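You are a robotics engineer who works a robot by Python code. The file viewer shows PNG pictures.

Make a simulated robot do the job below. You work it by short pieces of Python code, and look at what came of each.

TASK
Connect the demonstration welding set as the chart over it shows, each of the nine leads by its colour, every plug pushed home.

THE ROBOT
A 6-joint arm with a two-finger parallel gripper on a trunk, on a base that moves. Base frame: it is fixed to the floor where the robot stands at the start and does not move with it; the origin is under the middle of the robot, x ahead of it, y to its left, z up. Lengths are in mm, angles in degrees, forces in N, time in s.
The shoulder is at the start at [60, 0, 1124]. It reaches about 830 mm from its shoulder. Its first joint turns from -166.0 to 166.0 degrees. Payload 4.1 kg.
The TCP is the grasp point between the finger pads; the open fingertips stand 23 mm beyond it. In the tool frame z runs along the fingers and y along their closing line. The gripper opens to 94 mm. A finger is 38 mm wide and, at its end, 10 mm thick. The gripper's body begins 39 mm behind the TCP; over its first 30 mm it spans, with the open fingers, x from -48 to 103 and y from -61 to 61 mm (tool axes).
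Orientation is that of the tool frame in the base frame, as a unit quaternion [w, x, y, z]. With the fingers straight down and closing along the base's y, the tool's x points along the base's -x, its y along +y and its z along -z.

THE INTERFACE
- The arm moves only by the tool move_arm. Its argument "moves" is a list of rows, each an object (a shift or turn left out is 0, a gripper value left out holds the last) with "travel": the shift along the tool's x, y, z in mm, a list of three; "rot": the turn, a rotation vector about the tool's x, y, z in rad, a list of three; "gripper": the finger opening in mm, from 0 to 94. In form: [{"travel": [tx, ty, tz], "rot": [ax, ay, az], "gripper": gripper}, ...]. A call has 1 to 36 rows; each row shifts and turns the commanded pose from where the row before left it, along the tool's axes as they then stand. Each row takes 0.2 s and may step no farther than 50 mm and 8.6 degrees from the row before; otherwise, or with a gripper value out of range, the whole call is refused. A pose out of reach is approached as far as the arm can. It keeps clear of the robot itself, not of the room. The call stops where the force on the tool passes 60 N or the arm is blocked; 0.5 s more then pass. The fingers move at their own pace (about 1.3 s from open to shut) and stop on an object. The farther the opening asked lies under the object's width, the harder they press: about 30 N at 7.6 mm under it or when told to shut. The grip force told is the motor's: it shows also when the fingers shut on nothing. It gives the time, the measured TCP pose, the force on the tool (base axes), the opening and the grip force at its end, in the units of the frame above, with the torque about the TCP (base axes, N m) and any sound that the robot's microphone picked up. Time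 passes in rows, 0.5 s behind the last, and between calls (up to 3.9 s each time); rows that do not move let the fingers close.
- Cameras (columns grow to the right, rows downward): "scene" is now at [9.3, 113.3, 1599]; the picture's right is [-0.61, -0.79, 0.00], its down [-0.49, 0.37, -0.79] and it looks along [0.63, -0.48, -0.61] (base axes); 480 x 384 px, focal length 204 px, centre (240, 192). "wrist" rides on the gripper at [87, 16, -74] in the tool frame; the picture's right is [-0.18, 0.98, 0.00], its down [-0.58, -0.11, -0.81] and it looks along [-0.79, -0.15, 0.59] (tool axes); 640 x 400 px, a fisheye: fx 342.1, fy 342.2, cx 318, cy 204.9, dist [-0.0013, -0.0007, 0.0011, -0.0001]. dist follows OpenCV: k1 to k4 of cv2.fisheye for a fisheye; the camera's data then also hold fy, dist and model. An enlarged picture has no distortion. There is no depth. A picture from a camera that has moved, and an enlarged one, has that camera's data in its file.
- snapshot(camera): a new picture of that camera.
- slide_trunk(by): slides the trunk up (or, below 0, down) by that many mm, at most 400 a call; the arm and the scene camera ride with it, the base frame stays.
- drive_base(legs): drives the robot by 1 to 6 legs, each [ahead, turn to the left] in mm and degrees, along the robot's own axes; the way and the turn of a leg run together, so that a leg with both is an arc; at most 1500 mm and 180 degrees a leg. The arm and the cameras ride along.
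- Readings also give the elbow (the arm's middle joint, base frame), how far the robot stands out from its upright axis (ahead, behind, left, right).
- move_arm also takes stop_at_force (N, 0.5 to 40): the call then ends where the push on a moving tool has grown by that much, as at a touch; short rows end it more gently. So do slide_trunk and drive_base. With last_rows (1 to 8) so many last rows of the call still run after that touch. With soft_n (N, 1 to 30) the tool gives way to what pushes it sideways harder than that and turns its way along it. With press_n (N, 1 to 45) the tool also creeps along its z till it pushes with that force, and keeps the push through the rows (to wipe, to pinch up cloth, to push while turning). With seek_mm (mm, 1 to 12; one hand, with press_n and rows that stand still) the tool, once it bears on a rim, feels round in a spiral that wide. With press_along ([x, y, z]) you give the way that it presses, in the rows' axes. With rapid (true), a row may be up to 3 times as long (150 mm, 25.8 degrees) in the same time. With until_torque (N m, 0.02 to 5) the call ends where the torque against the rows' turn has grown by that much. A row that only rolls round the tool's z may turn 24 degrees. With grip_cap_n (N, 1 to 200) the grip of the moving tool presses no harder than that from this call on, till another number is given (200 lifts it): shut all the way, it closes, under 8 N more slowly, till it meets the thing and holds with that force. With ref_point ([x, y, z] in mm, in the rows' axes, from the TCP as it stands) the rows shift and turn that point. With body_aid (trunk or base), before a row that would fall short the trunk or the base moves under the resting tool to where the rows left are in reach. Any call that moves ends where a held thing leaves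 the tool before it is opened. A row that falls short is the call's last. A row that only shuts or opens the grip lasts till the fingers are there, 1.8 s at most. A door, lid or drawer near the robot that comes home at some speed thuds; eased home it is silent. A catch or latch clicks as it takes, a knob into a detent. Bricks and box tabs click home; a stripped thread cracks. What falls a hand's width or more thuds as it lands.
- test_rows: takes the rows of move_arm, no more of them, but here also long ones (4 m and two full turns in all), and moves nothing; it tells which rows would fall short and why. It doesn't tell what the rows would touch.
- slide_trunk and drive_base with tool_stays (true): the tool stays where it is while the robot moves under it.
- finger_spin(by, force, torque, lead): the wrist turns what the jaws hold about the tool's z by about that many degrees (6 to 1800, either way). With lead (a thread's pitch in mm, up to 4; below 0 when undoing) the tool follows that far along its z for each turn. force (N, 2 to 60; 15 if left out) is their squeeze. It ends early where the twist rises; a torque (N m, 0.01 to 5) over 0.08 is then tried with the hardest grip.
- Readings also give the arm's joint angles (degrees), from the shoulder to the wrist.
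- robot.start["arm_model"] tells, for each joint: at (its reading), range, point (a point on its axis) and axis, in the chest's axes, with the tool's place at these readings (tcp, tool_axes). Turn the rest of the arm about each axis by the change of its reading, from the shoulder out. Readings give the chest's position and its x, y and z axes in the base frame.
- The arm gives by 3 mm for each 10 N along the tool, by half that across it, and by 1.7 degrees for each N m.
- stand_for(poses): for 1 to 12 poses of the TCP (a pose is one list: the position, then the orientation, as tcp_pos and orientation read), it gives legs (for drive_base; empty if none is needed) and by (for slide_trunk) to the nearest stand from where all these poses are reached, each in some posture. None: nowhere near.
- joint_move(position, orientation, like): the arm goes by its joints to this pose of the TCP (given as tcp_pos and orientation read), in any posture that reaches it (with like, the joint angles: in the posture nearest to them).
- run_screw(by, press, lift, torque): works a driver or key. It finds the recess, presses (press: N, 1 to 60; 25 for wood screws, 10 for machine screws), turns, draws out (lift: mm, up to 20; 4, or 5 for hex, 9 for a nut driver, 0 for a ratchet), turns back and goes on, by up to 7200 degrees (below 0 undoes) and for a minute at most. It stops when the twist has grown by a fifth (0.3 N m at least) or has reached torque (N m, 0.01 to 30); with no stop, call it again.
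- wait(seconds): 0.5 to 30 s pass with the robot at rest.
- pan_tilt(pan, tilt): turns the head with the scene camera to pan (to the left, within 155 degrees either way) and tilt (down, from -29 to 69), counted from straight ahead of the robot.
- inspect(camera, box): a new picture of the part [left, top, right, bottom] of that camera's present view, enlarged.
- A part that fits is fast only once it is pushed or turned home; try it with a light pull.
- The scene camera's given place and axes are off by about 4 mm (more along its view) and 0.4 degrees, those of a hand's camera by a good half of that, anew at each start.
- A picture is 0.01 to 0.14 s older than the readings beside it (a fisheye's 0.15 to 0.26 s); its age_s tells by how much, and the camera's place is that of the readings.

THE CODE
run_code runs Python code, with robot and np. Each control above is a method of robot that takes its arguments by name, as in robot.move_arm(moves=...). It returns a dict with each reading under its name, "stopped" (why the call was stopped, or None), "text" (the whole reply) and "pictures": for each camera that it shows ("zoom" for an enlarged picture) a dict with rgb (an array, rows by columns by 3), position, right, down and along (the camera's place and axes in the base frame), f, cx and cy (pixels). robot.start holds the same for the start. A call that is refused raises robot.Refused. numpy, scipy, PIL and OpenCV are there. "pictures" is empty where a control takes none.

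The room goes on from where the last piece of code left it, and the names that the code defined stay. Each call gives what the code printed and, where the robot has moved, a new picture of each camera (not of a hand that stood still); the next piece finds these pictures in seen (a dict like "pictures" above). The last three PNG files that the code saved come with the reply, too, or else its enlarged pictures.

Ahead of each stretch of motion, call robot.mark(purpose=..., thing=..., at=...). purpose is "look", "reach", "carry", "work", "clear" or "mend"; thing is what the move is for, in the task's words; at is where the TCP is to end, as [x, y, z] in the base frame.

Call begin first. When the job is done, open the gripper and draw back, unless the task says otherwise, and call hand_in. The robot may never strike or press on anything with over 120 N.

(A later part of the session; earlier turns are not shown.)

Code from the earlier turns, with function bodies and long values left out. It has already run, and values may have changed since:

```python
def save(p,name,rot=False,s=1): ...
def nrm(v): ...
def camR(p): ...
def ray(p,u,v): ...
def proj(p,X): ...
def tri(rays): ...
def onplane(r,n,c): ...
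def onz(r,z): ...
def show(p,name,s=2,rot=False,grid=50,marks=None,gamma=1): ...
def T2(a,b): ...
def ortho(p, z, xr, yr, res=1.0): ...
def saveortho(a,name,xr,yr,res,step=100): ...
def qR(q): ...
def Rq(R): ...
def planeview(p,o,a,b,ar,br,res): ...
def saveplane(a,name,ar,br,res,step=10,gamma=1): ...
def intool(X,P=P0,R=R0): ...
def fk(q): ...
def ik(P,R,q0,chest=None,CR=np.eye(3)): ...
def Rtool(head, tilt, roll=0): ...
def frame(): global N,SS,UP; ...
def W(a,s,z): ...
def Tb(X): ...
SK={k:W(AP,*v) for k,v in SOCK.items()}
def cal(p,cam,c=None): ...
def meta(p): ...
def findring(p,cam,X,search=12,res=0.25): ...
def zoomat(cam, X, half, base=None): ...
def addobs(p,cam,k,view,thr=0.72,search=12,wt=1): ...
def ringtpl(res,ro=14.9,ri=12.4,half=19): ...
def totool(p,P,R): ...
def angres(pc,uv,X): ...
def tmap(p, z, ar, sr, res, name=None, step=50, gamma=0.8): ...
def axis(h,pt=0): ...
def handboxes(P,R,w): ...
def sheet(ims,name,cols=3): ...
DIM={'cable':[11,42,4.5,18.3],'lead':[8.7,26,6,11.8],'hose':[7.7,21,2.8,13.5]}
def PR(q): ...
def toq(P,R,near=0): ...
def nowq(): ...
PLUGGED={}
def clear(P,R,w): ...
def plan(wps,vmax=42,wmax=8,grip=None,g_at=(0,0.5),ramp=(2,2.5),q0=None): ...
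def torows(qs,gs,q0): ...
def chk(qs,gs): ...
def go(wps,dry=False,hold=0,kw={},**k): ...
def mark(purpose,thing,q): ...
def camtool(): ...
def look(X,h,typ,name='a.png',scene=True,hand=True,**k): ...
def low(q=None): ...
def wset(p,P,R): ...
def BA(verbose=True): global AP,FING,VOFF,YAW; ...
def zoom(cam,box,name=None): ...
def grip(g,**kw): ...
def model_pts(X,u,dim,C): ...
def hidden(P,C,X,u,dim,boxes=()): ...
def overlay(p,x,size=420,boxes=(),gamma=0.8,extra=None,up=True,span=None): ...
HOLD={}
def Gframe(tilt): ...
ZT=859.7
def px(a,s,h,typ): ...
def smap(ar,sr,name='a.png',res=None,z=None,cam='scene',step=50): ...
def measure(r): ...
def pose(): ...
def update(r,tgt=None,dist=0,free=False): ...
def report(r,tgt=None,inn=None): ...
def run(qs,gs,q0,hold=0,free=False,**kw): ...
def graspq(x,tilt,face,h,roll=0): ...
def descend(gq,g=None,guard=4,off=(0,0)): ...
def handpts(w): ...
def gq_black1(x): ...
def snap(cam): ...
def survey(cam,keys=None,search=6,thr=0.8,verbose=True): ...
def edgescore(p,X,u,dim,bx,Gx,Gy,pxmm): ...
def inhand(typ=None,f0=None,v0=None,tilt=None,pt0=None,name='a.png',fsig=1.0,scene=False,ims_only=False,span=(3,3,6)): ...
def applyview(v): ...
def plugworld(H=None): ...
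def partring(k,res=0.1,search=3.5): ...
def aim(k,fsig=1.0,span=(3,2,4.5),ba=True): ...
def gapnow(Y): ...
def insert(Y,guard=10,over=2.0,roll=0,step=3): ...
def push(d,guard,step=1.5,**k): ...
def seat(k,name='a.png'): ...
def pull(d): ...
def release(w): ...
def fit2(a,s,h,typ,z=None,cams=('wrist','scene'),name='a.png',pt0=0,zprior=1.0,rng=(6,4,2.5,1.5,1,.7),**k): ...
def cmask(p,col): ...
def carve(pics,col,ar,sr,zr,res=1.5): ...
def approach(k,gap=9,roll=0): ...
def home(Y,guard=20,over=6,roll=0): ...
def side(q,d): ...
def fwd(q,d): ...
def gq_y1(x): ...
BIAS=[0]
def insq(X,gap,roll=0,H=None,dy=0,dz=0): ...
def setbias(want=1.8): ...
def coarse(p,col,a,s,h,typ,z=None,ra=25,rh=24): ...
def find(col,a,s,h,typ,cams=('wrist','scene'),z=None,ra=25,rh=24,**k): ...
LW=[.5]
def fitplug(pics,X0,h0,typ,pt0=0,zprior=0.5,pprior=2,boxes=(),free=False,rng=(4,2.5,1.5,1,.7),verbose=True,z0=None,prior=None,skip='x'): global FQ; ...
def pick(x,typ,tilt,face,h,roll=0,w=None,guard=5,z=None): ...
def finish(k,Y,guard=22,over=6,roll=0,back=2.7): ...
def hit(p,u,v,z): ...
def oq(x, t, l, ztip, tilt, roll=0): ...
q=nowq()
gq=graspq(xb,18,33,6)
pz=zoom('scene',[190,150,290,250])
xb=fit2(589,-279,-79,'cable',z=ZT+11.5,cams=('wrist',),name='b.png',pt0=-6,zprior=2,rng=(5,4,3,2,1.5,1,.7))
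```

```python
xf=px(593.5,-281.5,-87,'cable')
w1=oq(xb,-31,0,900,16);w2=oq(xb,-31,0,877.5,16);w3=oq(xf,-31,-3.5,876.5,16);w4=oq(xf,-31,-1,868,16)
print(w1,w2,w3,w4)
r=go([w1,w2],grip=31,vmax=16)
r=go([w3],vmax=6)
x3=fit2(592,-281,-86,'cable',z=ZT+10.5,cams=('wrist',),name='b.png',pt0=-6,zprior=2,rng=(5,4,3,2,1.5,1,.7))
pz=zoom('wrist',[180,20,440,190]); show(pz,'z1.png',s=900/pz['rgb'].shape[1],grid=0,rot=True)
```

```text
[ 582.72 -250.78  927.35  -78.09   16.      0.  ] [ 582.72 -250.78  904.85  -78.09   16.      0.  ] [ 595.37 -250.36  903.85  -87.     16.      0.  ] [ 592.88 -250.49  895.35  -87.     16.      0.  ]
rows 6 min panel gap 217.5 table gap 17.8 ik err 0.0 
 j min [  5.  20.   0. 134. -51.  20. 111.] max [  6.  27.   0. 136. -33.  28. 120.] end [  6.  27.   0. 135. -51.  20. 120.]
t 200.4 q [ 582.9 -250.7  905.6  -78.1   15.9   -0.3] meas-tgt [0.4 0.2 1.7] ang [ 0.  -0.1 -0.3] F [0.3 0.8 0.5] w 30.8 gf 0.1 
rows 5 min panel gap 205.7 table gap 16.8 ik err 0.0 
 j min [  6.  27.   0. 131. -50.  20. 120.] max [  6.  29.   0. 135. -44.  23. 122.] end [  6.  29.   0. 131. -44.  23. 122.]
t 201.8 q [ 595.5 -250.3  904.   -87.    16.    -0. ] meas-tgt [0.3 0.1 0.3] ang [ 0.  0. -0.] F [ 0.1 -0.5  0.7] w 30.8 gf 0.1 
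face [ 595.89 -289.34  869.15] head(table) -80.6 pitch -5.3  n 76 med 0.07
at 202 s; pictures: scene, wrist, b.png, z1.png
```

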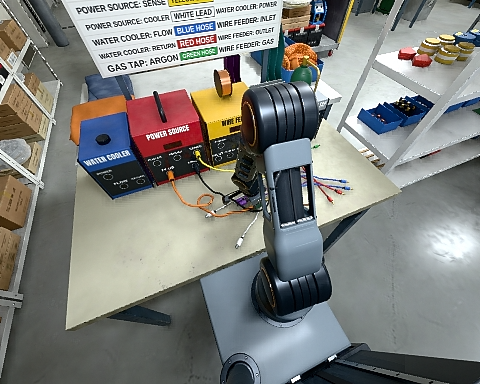

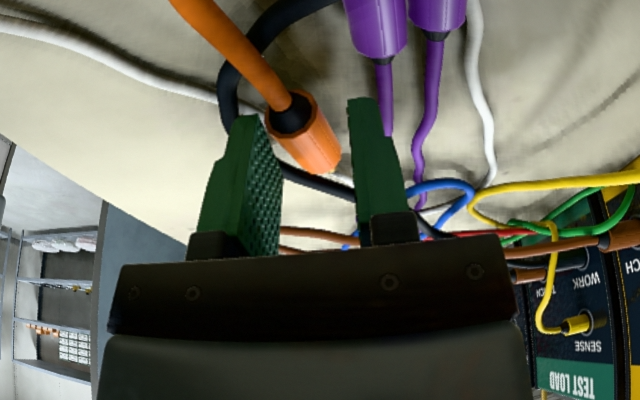

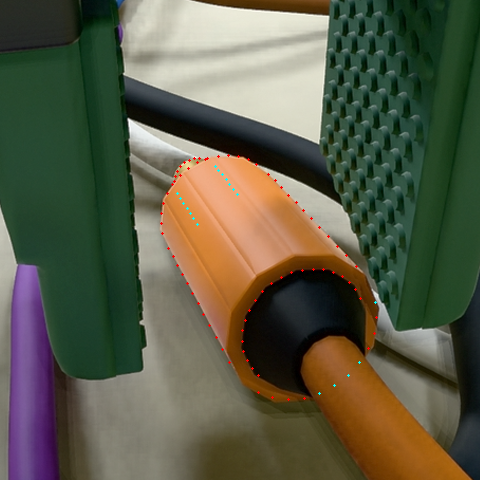

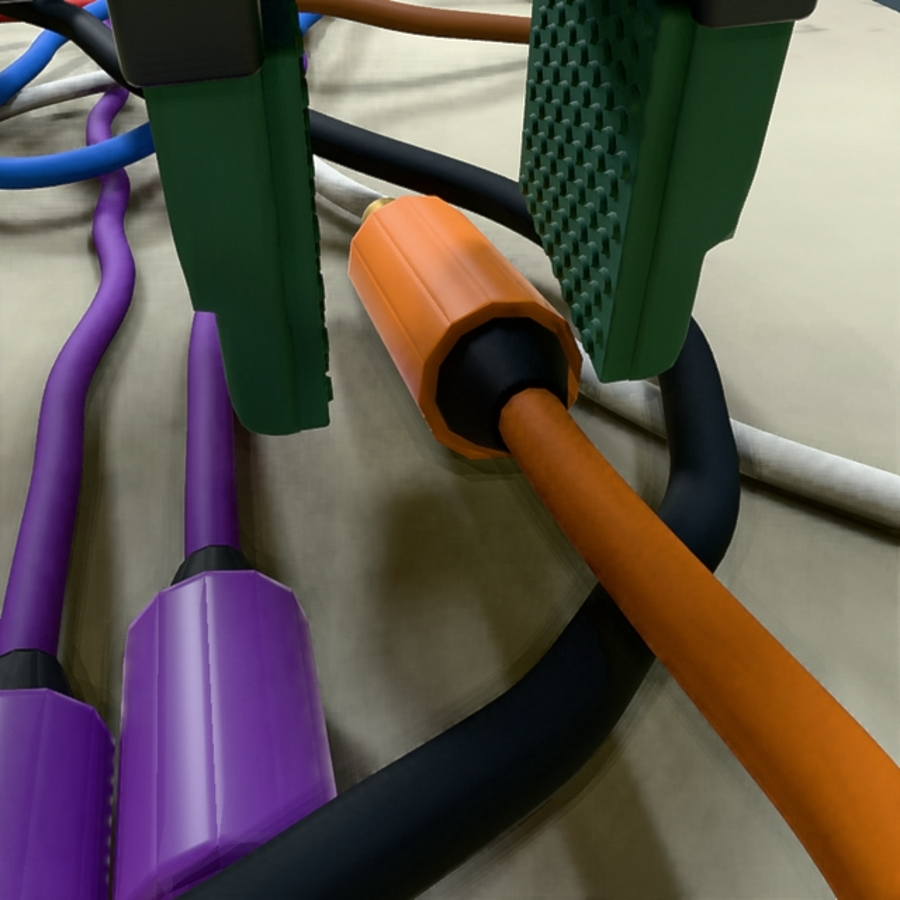

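```python
gq=oq(x3,-31,-2.5,867.8,16);print(gq,nowq())
qs,gs,q0=plan([gq],vmax=5)
r=run(qs,gs,q0,stop_at_force=6)
if not r['stopped'] or nowq()[2]<gq[2]+1.5:
    r=grip(0);HOLD.clear()
    inhand('cable',31,-24.5,16,-5,fsig=2.5,span=(3,3,6))
```

```text
[ 593.28 -258.35  895.15  -80.57   16.      0.  ] [ 595.49 -250.31  903.97  -86.97   16.04   -0.01]
t 203.2 q [ 593.4 -258.3  895.4  -80.6   16.    -0. ] meas-tgt [0.3 0.1 0.8] ang [-0.1  0.  -0. ] F [0.  0.6 1.8] w 30.4 gf 0.1 
t 204.0 q [ 593.4 -258.3  895.4  -80.6   16.    -0. ]  F [-1.1 -0.4  0.4] w 20.7 gf 30.1 
    mean force: [0.02, 0.05, 0.94]
in hand: face f 32.90 y 0.10 v -25.11 pitch -5.5 score 0.85
at 204 s; pictures: scene, wrist, a.png
```

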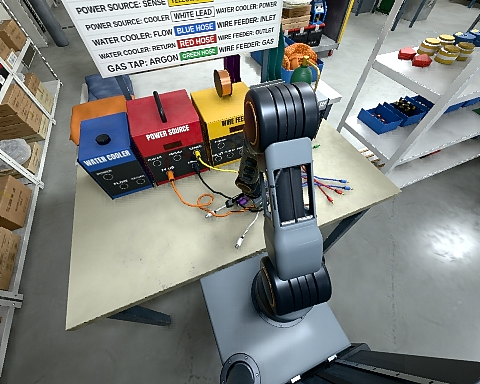

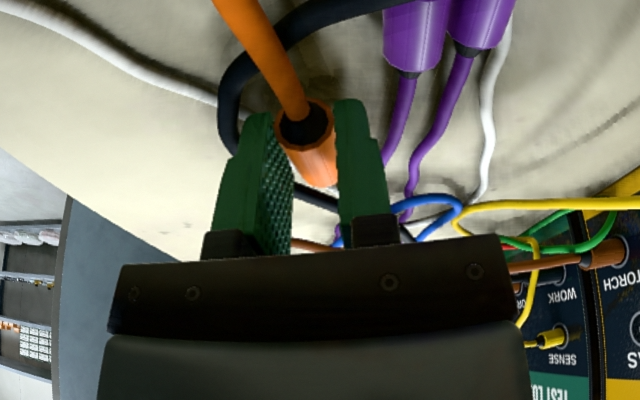

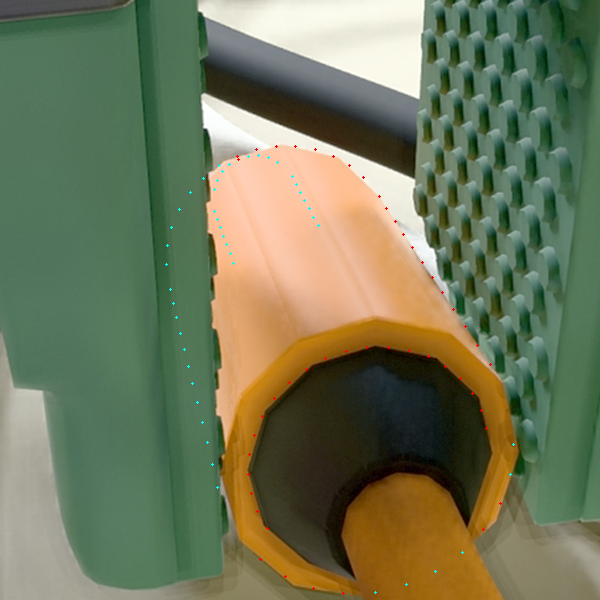

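```python
BIAS[0]=0;q=nowq()
so=insq(SK['f_power'],DIM['cable'][3]+13);print(so)
mark('carry','orange cable',so)
r=go([fwd(q,-12)+[0,0,22,0,0,0],fwd(q,-14)+[15,0,75,12,0,0],np.array([700,-285,1000,-20,20,0.]),so+[-10,0,20,0,0,0],so],vmax=36)
Y=aim('f_power',span=(2,3,9))
pz=zoom('scene',[170,120,330,280]); show(pz,'z1.png',s=1100/pz['rgb'].shape[1],grid=0)
```

```text
[ 784.63 -299.96  939.23    0.     21.51    0.  ]
rows 15 min panel gap 39.7 table gap 16.2 ik err 0.0 
 j min [  5.  16.   0.  99. -48.  20. -31.] max [ 16.  41.   0. 134.  17.  27. 120.] end [ 16.  41.   0.  99.  17.  20. -31.]
t 207.5 q [ 784.9 -299.6  940.    -0.1   21.6   -0.2] meas-tgt [0.6 0.9 1.7] ang [-0.1  0.1 -0.2] F [-0.2 -0.6 -0.9] w 20.7 gf 30.0 
wrist {'f_inlet': (0.93, [0.4, -1.3]), 'f_outlet': (0.92, [0.3, -1.3])}
in hand: face f 32.88 y 0.04 v -25.08 pitch -5.4 score 0.91
ring fit 0.86 shift (right,down,scale) [0.08 0.01 1.  ] | tip - hole (a,s,z) [-12.45   0.     2.14] axis [-0.1  0.4] AP 851.1
at 207 s; pictures: scene, wrist, a.png, z1.png
```

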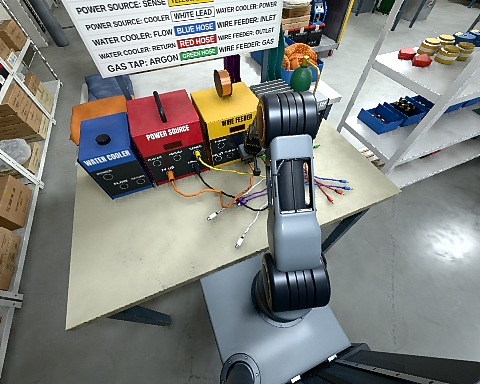

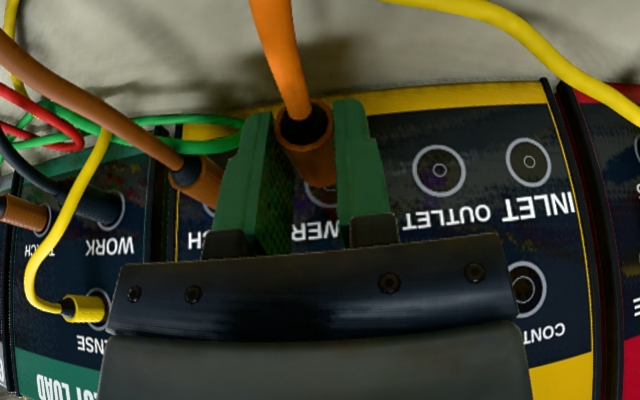

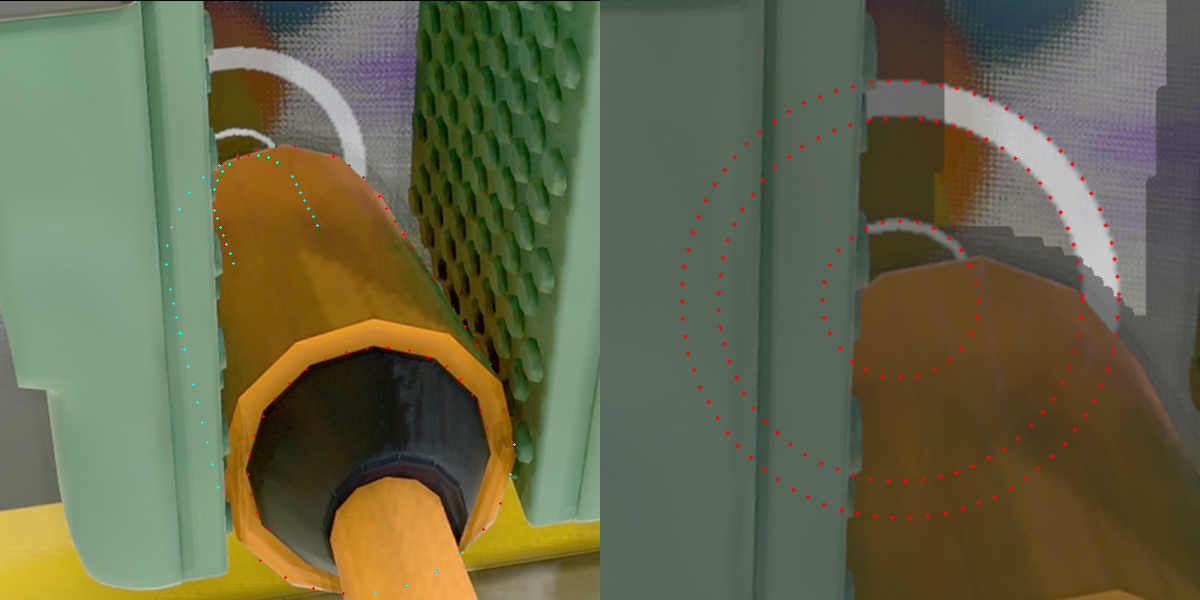

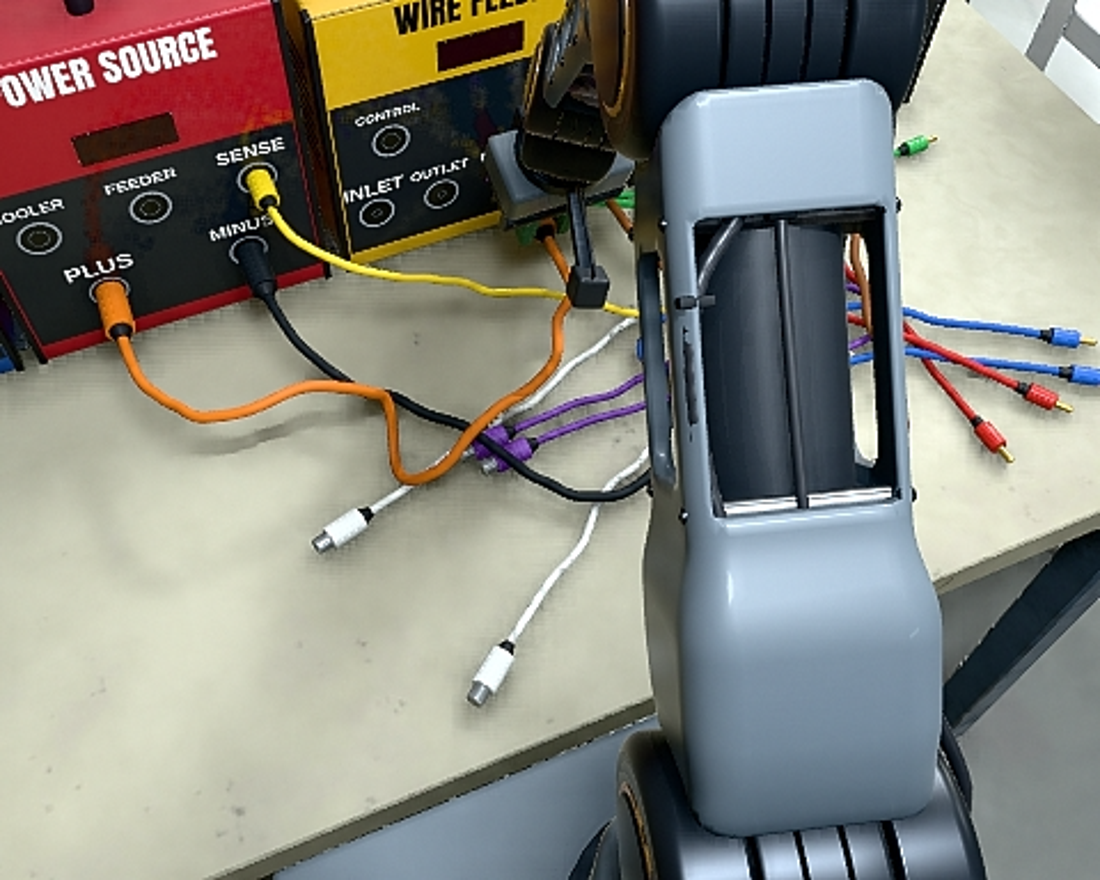

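```python
setbias()
mark('work','orange cable',insq(Y,0))
ok=finish('f_power',Y,guard=22,over=6,back=2.7);print(ok,PLUGGED)
```

```text
bias 0.0 hand to panel at home 8.3
t 210.3 q [ 815.7 -301.2  939.4    0.3   20.7    0.4] meas-tgt [0. 0. 0.] ang [ 0.3 -0.8  0.4] F [-13.6   0.1   1.3] w 20.6 gf 30.1 
    heard: snap
gap [0.56 0.88 0.17] torque [0.01, 0.27, -0.02]
t 211.3 q [ 815.3 -300.5  938.7    0.2   21.3    0.1] meas-tgt [0. 0. 0.] ang [-0.1  0.6 -0.3] F [ 6.3  0.3 -1.5] w 20.6 gf 30.0 
    mean force: [5.72, -0.4, -0.78]
pull 5.7 N, moved -0.4 gap [0.72 0.36 0.49]
True {'p_minus': 'cable', 't_work': 'cable', 't_sense': 'lead', 'p_sense': 'lead', 'f_torch': 'cable', 't_torch': 'cable', 'p_plus': 'cable', 'f_power': 'cable'}
at 211 s; pictures: scene, wrist
```

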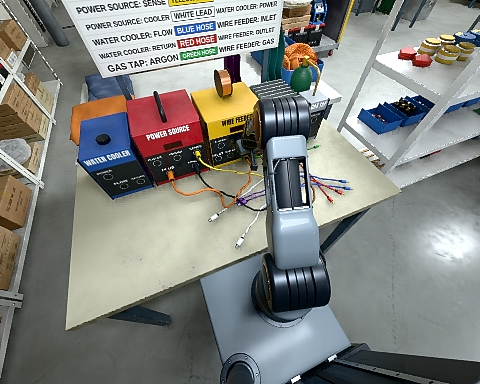

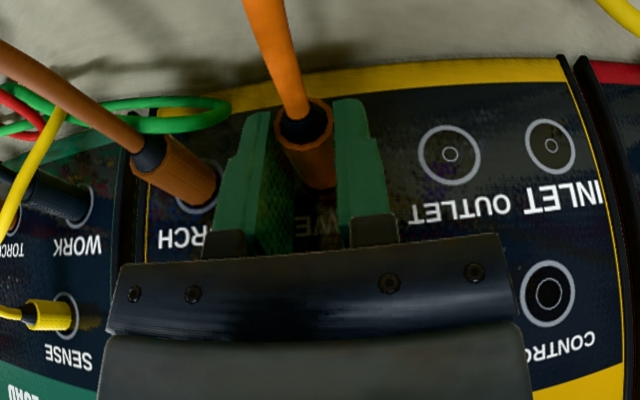

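```python
b=cal(snap('scene'),'scene')
for uv,z in [((413,180),0),((341,130),0),((341,130),400),((400,191),ZT),((330,118),ZT)]:
    print(uv,z,hit(b,uv[0],uv[1],z).round(0))
pz=zoom('scene',[300,0,480,230]); show(pz,'z1.png',s=1000/pz['rgb'].shape[1],grid=0)
LW[0]=.15
xb1=fit2(550,-667,-122,'hose',cams=('scene',),name='a.png',rng=(5,4,3,2,1.5,1))
xb2=fit2(515,-657,-121,'hose',cams=('scene',),name='b.png',rng=(5,4,3,2,1.5,1))
```

```text
(413, 180) 0 [  736. -2070.    -0.]
(341, 130) 0 [ 1634. -1915.     0.]
(341, 130) 400 [ 1273. -1435.   400.]
(400, 191) 859.7 [ 427. -852.  860.]
(330, 118) 859.7 [ 970. -895.  860.]
face [ 551.66 -665.58  867.15] head(table) -125.0 pitch 0.7  n 87 med 0.11
face [ 515.26 -655.66  867.13] head(table) -125.0 pitch 0.4  n 87 med 0.11
at 211 s; pictures: z1.png, a.png, b.png
```

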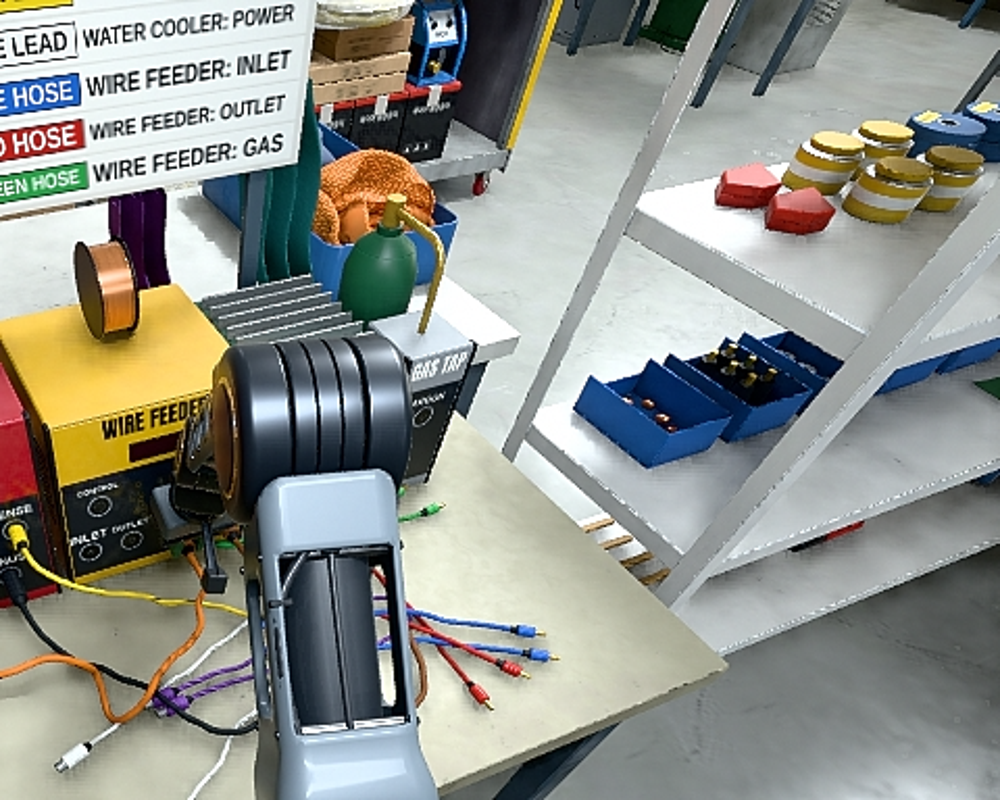

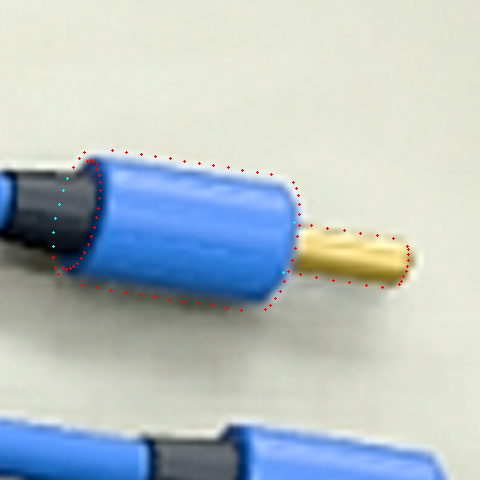

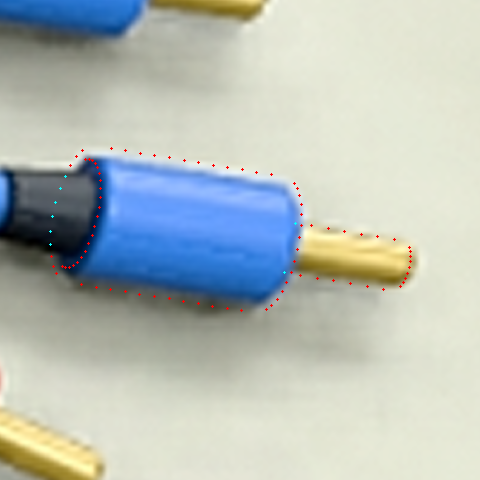

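```python
q=nowq();BIAS[0]=0
DIM['hose']=[7.0,21,2.6,14]
gq=oq(xb1,-37.3,0,ZT+.3,11.3);print(gq)
mark('clear','orange cable',q+[-14,0,40,0,0,0])
release(36)
mark('reach','blue hose',gq)
r=go([q+[-14,0,40,0,0,0],np.array([730,-380,1025,-35,16,0.]),np.array([620,-560,1010,-105,12,0.]),gq+[0,0,55,0,0,0],gq+[0,0,28,0,0,0]],grip=27)
x=fit2(551.7,-665.6,-125,'hose',cams=('wrist',),name='a.png',rng=(4,3,2,1.5,1,.7))
```

```text
[ 573.06 -635.04  886.28 -125.02   11.3     0.  ]
t 212.1 q [ 813.9 -300.9  938.3    0.2   21.3    0.1] meas-tgt [0. 0. 0.] ang [-0.  0.  0.] F [-0.3  0.7  0.1] w 35.5 gf 0.0 
rows 20 min panel gap 13.0 table gap 28.3 ik err 0.0 
 j min [ 15.  29.   0.  77. -15.  25. -27.] max [ 53.  53.   0. 101.  14.  51.  82.] end [ 53.  53.   0.  77. -15.  47.  82.]
t 216.6 q [ 573.6 -634.1  914.4 -125.1   11.3    0.1] meas-tgt [0.8 1.5 0.3] ang [-0.1 -0.   0.1] F [ 0.4  0.6 -0.3] w 26.8 gf 0.1 
face [ 551.45 -666.9   865.49] head(table) -123.5 pitch 0.7  n 81 med 0.06
at 217 s; pictures: scene, wrist, a.png
```

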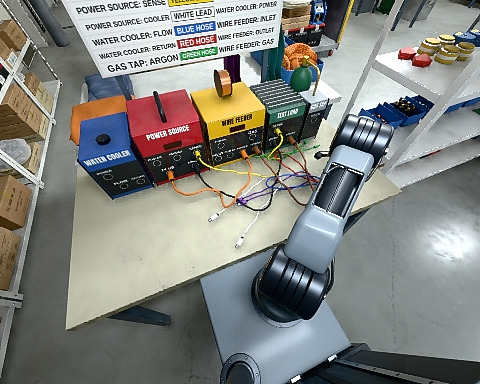

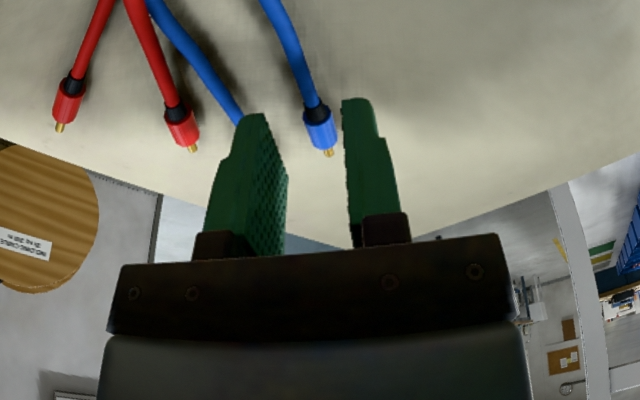

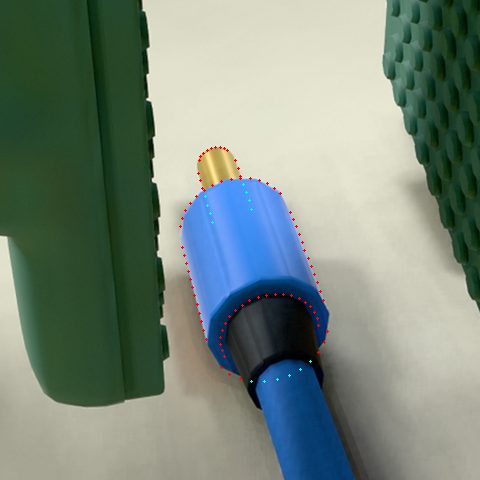

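```python
ok=pick(x,'hose',10.5,37.2,7.6,w=26,guard=5);print(ok,HOLD)
```

```text
t 218.5 q [ 571.4 -635.5  885.3 -123.6   10.6   -0. ] meas-tgt [-1.4  1.   0.6] ang [-0.1  0.1 -0. ] F [-0.8 -0.4 -0.5] w 26.8 gf 0.1 
t 219.5 q [ 571.4 -635.5  885.3 -123.6   10.6   -0. ]  F [0.4 0.6 1.2] w 12.5 gf 30.5 
    mean force: [0.17, -0.06, 0.31]
in hand: face f 38.07 y 0.06 v -20.48 pitch 0.4 score 0.83
True {'typ': 'hose', 'tilt': 10.5, 'f': np.float64(38.06554229195474), 'v': np.float64(-20.481702175449197), 'pt': np.float64(0.4388975425957905), 'y': np.float64(0.05528131514673901), 'yaw': 0, 'x': array([ 38.07,   0.06, -20.48,   0.  ,   0.44,   7.  ,  21.  ,   2.6 ,  14.  ])}
at 220 s; pictures: scene, wrist, a.png
```

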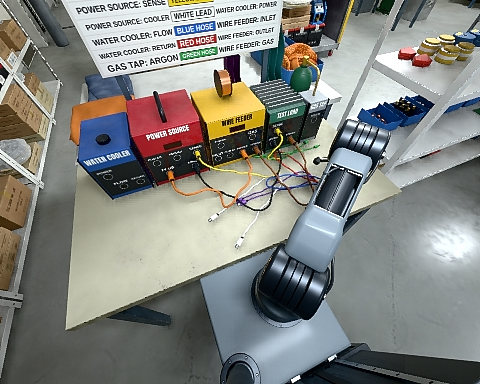

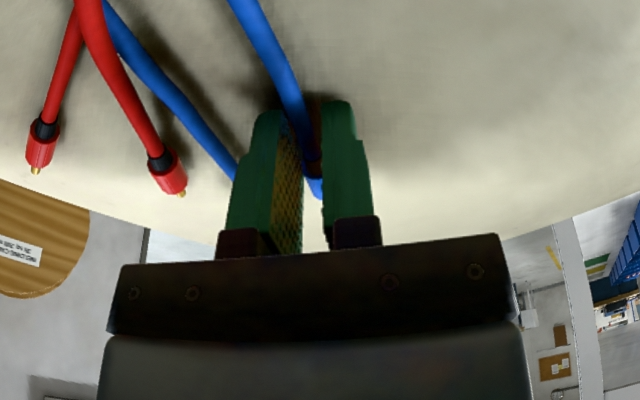

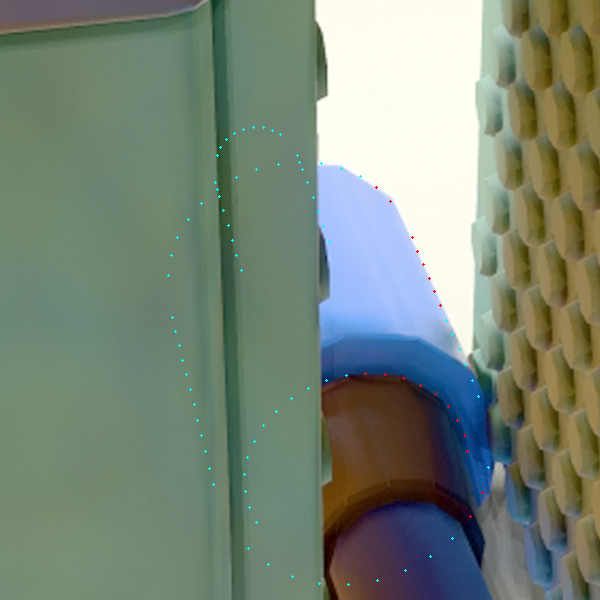

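```python
q=nowq();gq=fwd(q,.9)+[0,0,-2.6,0,-.4,0]
mark('mend','blue hose',gq)
r=grip(17)
qs,gs,q0=plan([gq],vmax=1.5)
r=run(qs,gs,q0,stop_at_force=6)
r=grip(0)
inhand('hose',37.2,-19,10.2,0,fsig=1.5,span=(3,3,4))
```

```text
t 220.3 q [ 571.4 -635.5  885.3 -123.6   10.6   -0. ]  F [-0.3 -0.3  1.3] w 17.6 gf 0.0 
    mean force: [-0.08, -0.03, 0.29]
t 222.0 q [ 570.7 -635.6  885.5 -123.6   10.1   -0.2] meas-tgt [0. 0. 0.] ang [-0.1 -0.  -0.2] F [0.8 0.1 0.9] w 17.6 gf 0.0 STOP stopped in row 4: the force on the tool changed by as much as was asked; the commanded pose now lies on the row's line, as far along as the tool got
    stopped in row 4: the force on the tool changed by as much as was asked; the commanded pose now lies on the row's line, as far along as the tool got
t 222.7 q [ 570.7 -635.6  885.5 -123.6   10.1   -0.2]  F [-0.9 -1.1  3.1] w 12.7 gf 29.9 
    mean force: [-0.1, -0.59, 2.1]
in hand: face f 37.67 y 0.07 v -19.85 pitch -0.0 score 0.82
at 223 s; pictures: scene, wrist, a.png
```

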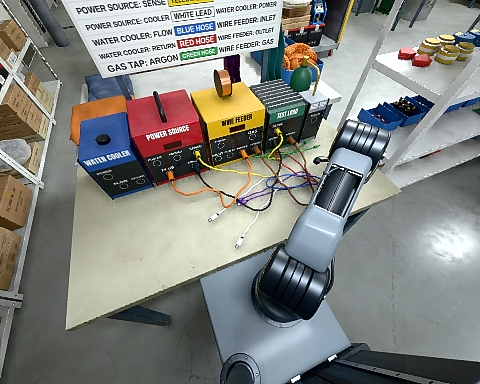

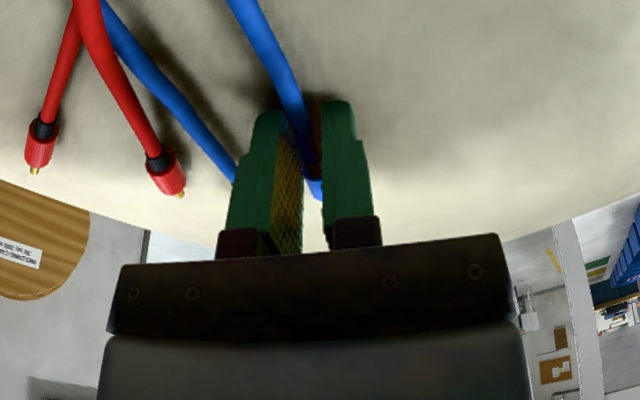

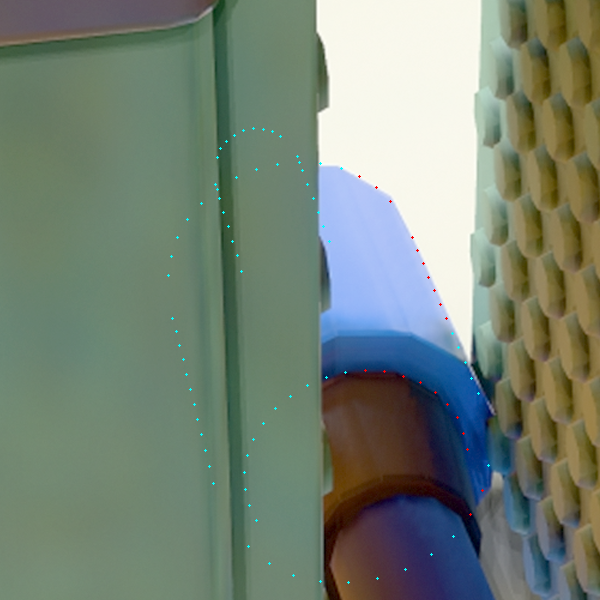

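```python
BIAS[0]=0;q=nowq()
so=insq(SK['c_flow'],DIM['hose'][3]+13);print(so)
mark('carry','blue hose',so)
r=go([fwd(q,12)+[0,0,22,0,2,0],np.array([520,-725,975,-118,28,0.]),np.array([500,-800,1090,-112,45,0.])],vmax=30)
inhand(fsig=1,span=(2,3,12))
pz=zoom('scene',[235,120,355,240]); show(pz,'z1.png',s=1100/pz['rgb'].shape[1],grid=0)
```

```text
[786.41 218.04 937.13   0.    10.24   0.  ]
rows 12 min panel gap 189.2 table gap 7.4 ik err 0.0 
 j min [ 54.  50.   0.  60. -47.  45.  76.] max [ 61.  56.   0.  77. -14.  48.  81.] end [ 61.  50.   0.  60. -47.  48.  76.]
t 225.7 q [ 501.2 -799.9 1090.  -111.8   45.1    0.1] meas-tgt [2.  0.2 0. ] ang [0.2 0.1 0.1] F [ 0.8  0.3 -0.7] w 12.7 gf 30.3 
in hand: face f 37.72 y -0.03 v -19.79 pitch 1.0 score 0.76
at 226 s; pictures: scene, wrist, a.png, z1.png
```

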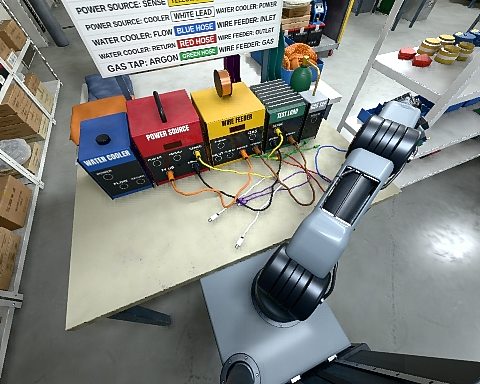

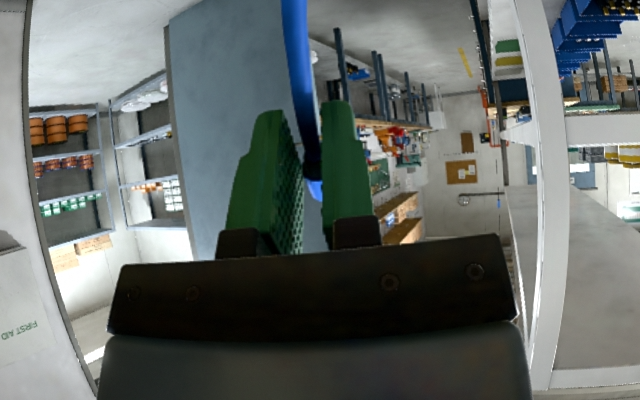

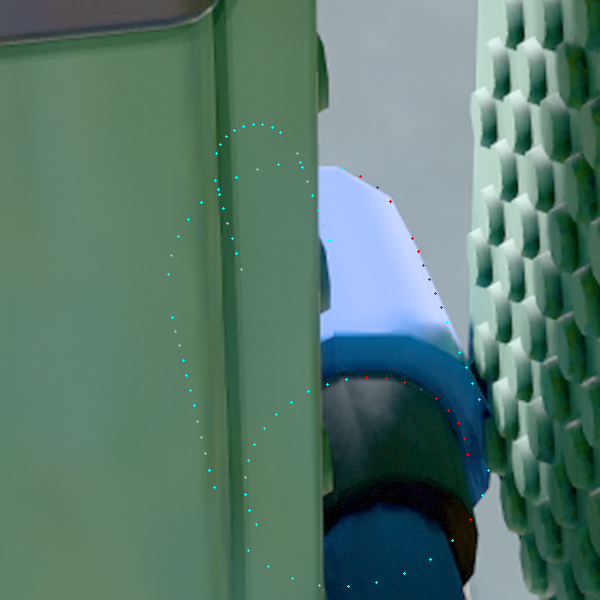

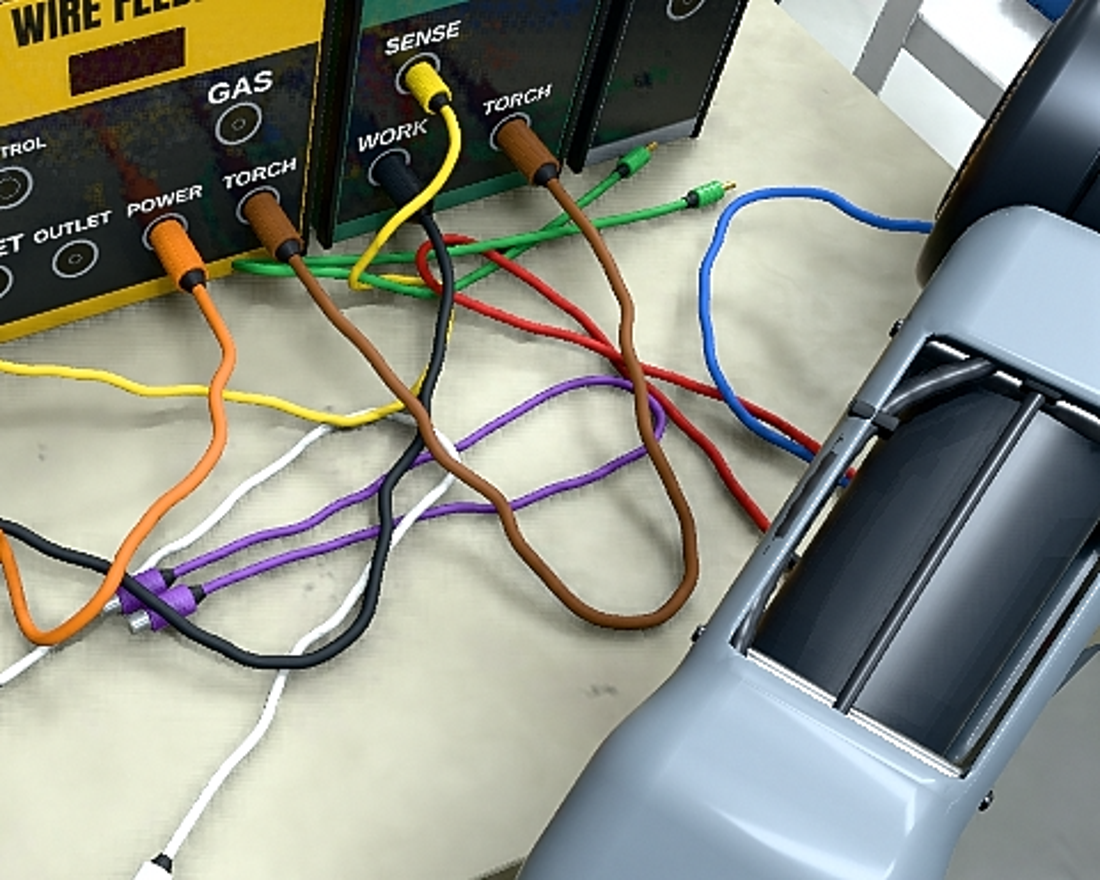

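```python
r=go([np.array([540,-745,1260,-98,58,0.]),np.array([600,-600,1420,-70,62,0.]),np.array([650,-440,1450,-45,62,0.])],vmax=36)
pz=zoom('scene',[215,60,395,240]); show(pz,'z1.png',s=1100/pz['rgb'].shape[1],grid=0)
```

```text
rows 19 min panel gap 264.5 table gap 210.7 ik err 0.0 
 j min [ 30.  -7.   0.  61. -55.  41.  22.] max [ 61.  49.   0.  87. -20.  48.  77.] end [ 30.  -7.   0.  87. -20.  41.  22.]
t 229.9 q [ 650.5 -439.7 1449.8  -44.9   62.1   -0. ] meas-tgt [ 0.9  0.6 -0.3] ang [ 0.1  0.1 -0. ] F [ 0.  0. -1.] w 12.7 gf 30.1
at 230 s; pictures: scene, wrist, z1.png
```

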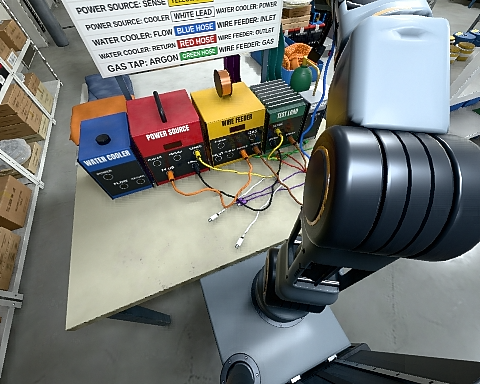

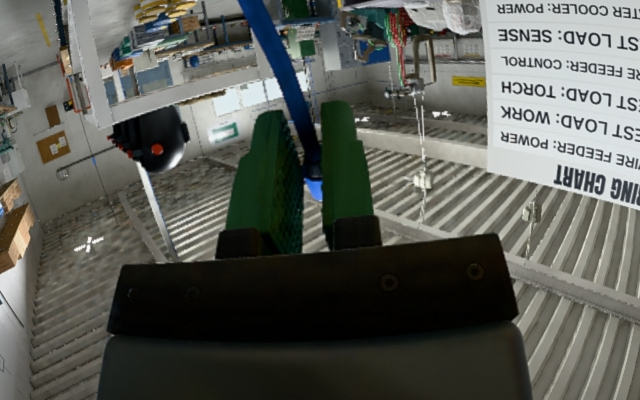

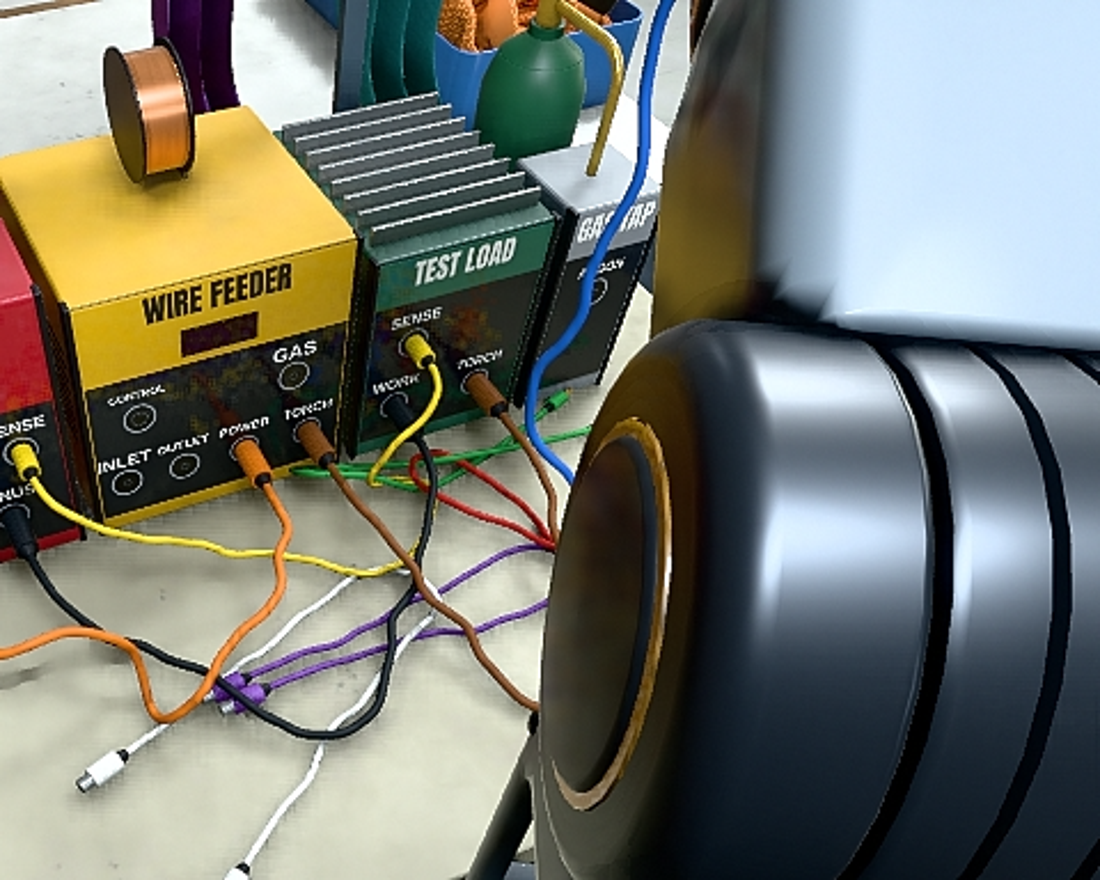

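```python
r=go([np.array([670,-300,1460,-28,62,0.]),np.array([680,-130,1460,-10,62,0.])],vmax=30)
pz=zoom('scene',[150,60,370,280]); show(pz,'z1.png',s=1100/pz['rgb'].shape[1],grid=0)
```

```text
rows 13 min panel gap 999.0 table gap 531.9 ik err 0.0 
 j min [-14. -17.   0.  88. -29.  41.  21.] max [ 29.  -8.   0.  94. -19.  47.  32.] end [-14. -16.   0.  93. -29.  47.  32.]
t 232.9 q [ 679.4 -130.  1460.2  -10.1   61.9    0.1] meas-tgt [-1.2 -0.   0.4] ang [-0.1 -0.1  0.1] F [-0.1  0.1 -1.4] w 12.7 gf 30.2
at 233 s; pictures: scene, wrist, z1.png
```

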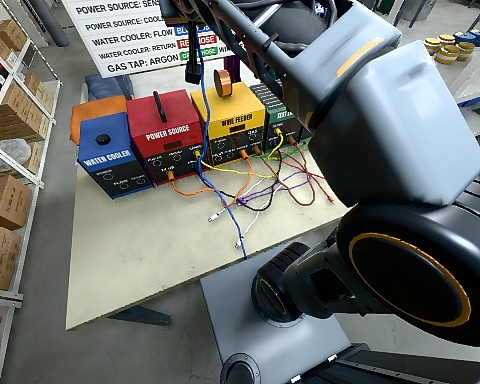

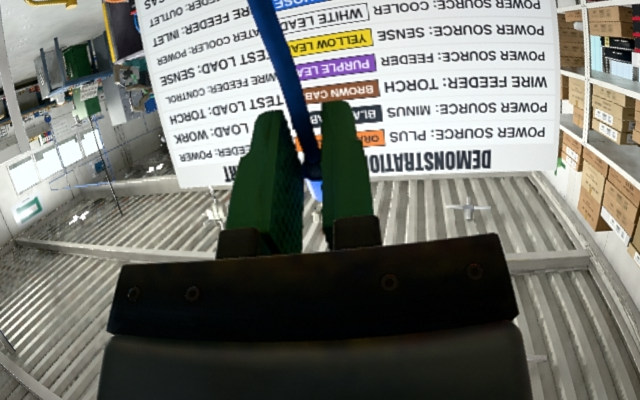

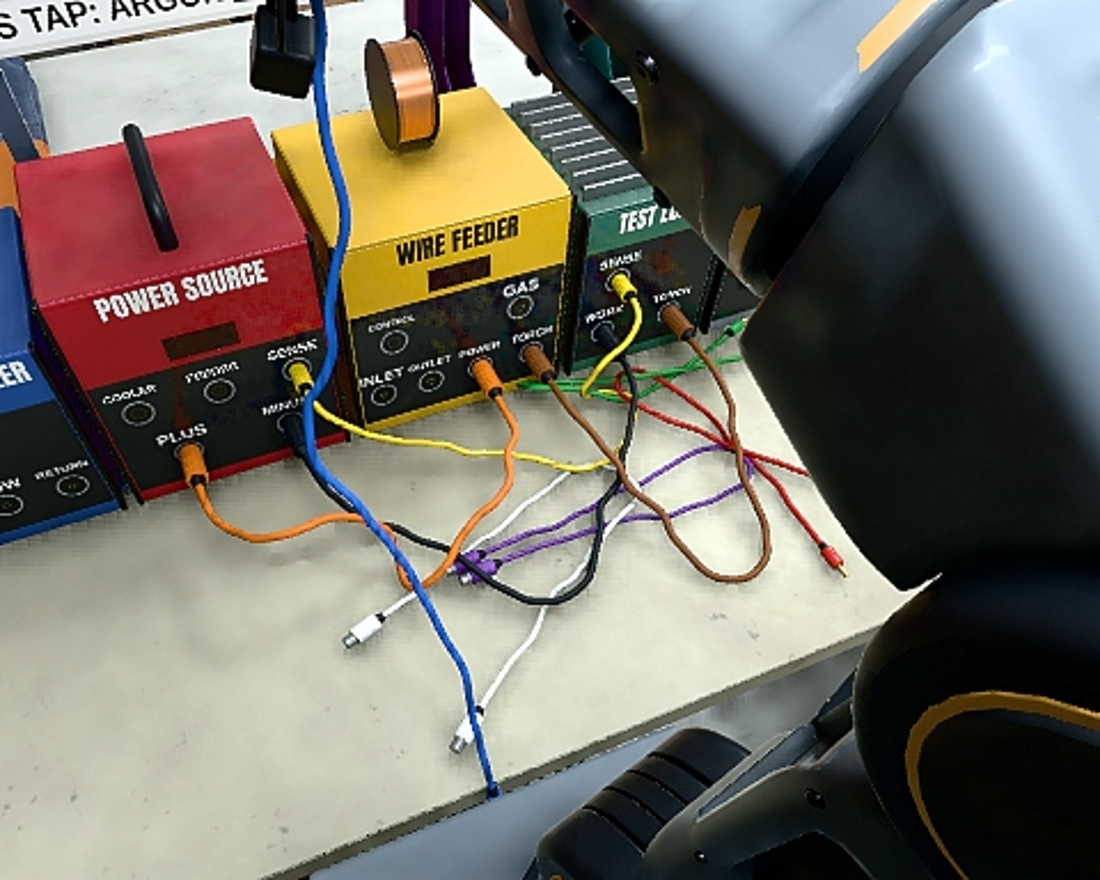

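```python
pz=zoom('scene',[222,225,272,275]); show(pz,'z1.png',s=1000/pz['rgb'].shape[1],grid=0)
```

```text
at 234 s; pictures: z1.png
```

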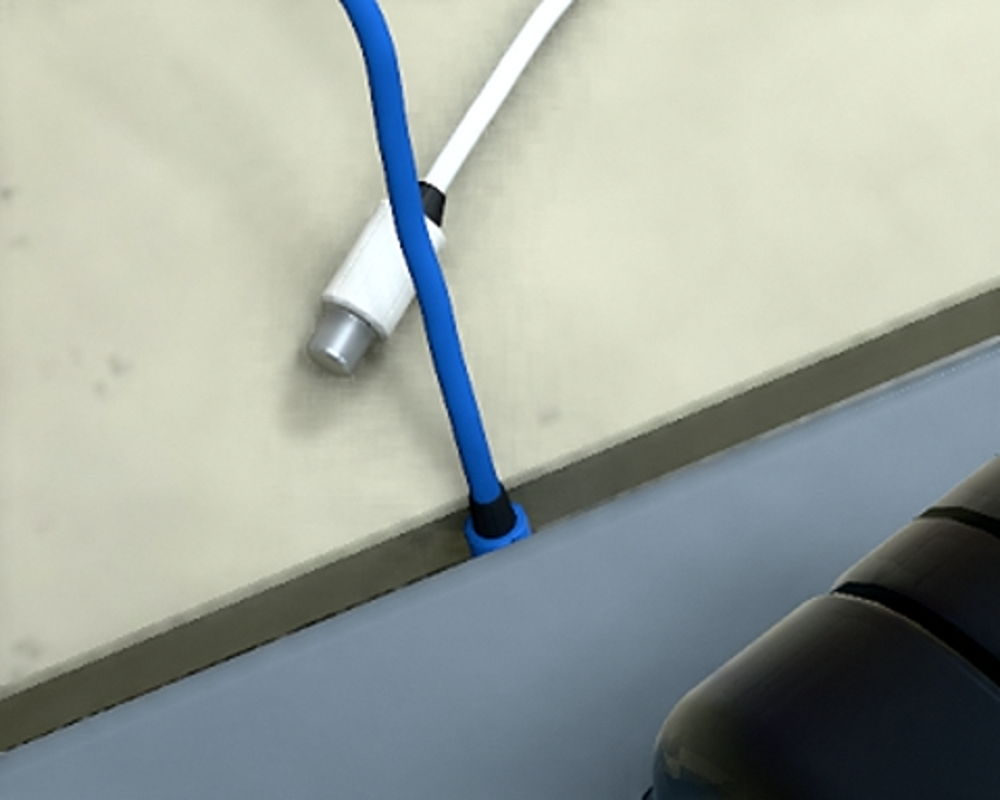

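```python
r=go([np.array([695,-122,1505,-6,62,0.]),np.array([750,-40,1520,8,62,0.]),np.array([755,150,1480,30,60,0.]),np.array([735,265,1330,38,48,0.])],vmax=32)
pz=zoom('scene',[40,100,260,320]); show(pz,'z1.png',s=1100/pz['rgb'].shape[1],grid=0)
```

```text
rows 19 min panel gap 999.0 table gap 439.3 ik err 0.0 
 j min [-44. -15.   0.  49. -27.  47.   4.] max [-13.  27.   0.  91.  -4.  53.  30.] end [-44.  27.   0.  58.  -6.  47.   8.]
t 237.7 q [ 735.3  265.3 1330.1   38.1   48.1    0.1] meas-tgt [0.4 0.6 0.2] ang [0.1 0.1 0.1] F [-0.7 -0.4 -0.1] w 12.7 gf 29.8
at 238 s; pictures: scene, wrist, z1.png
```

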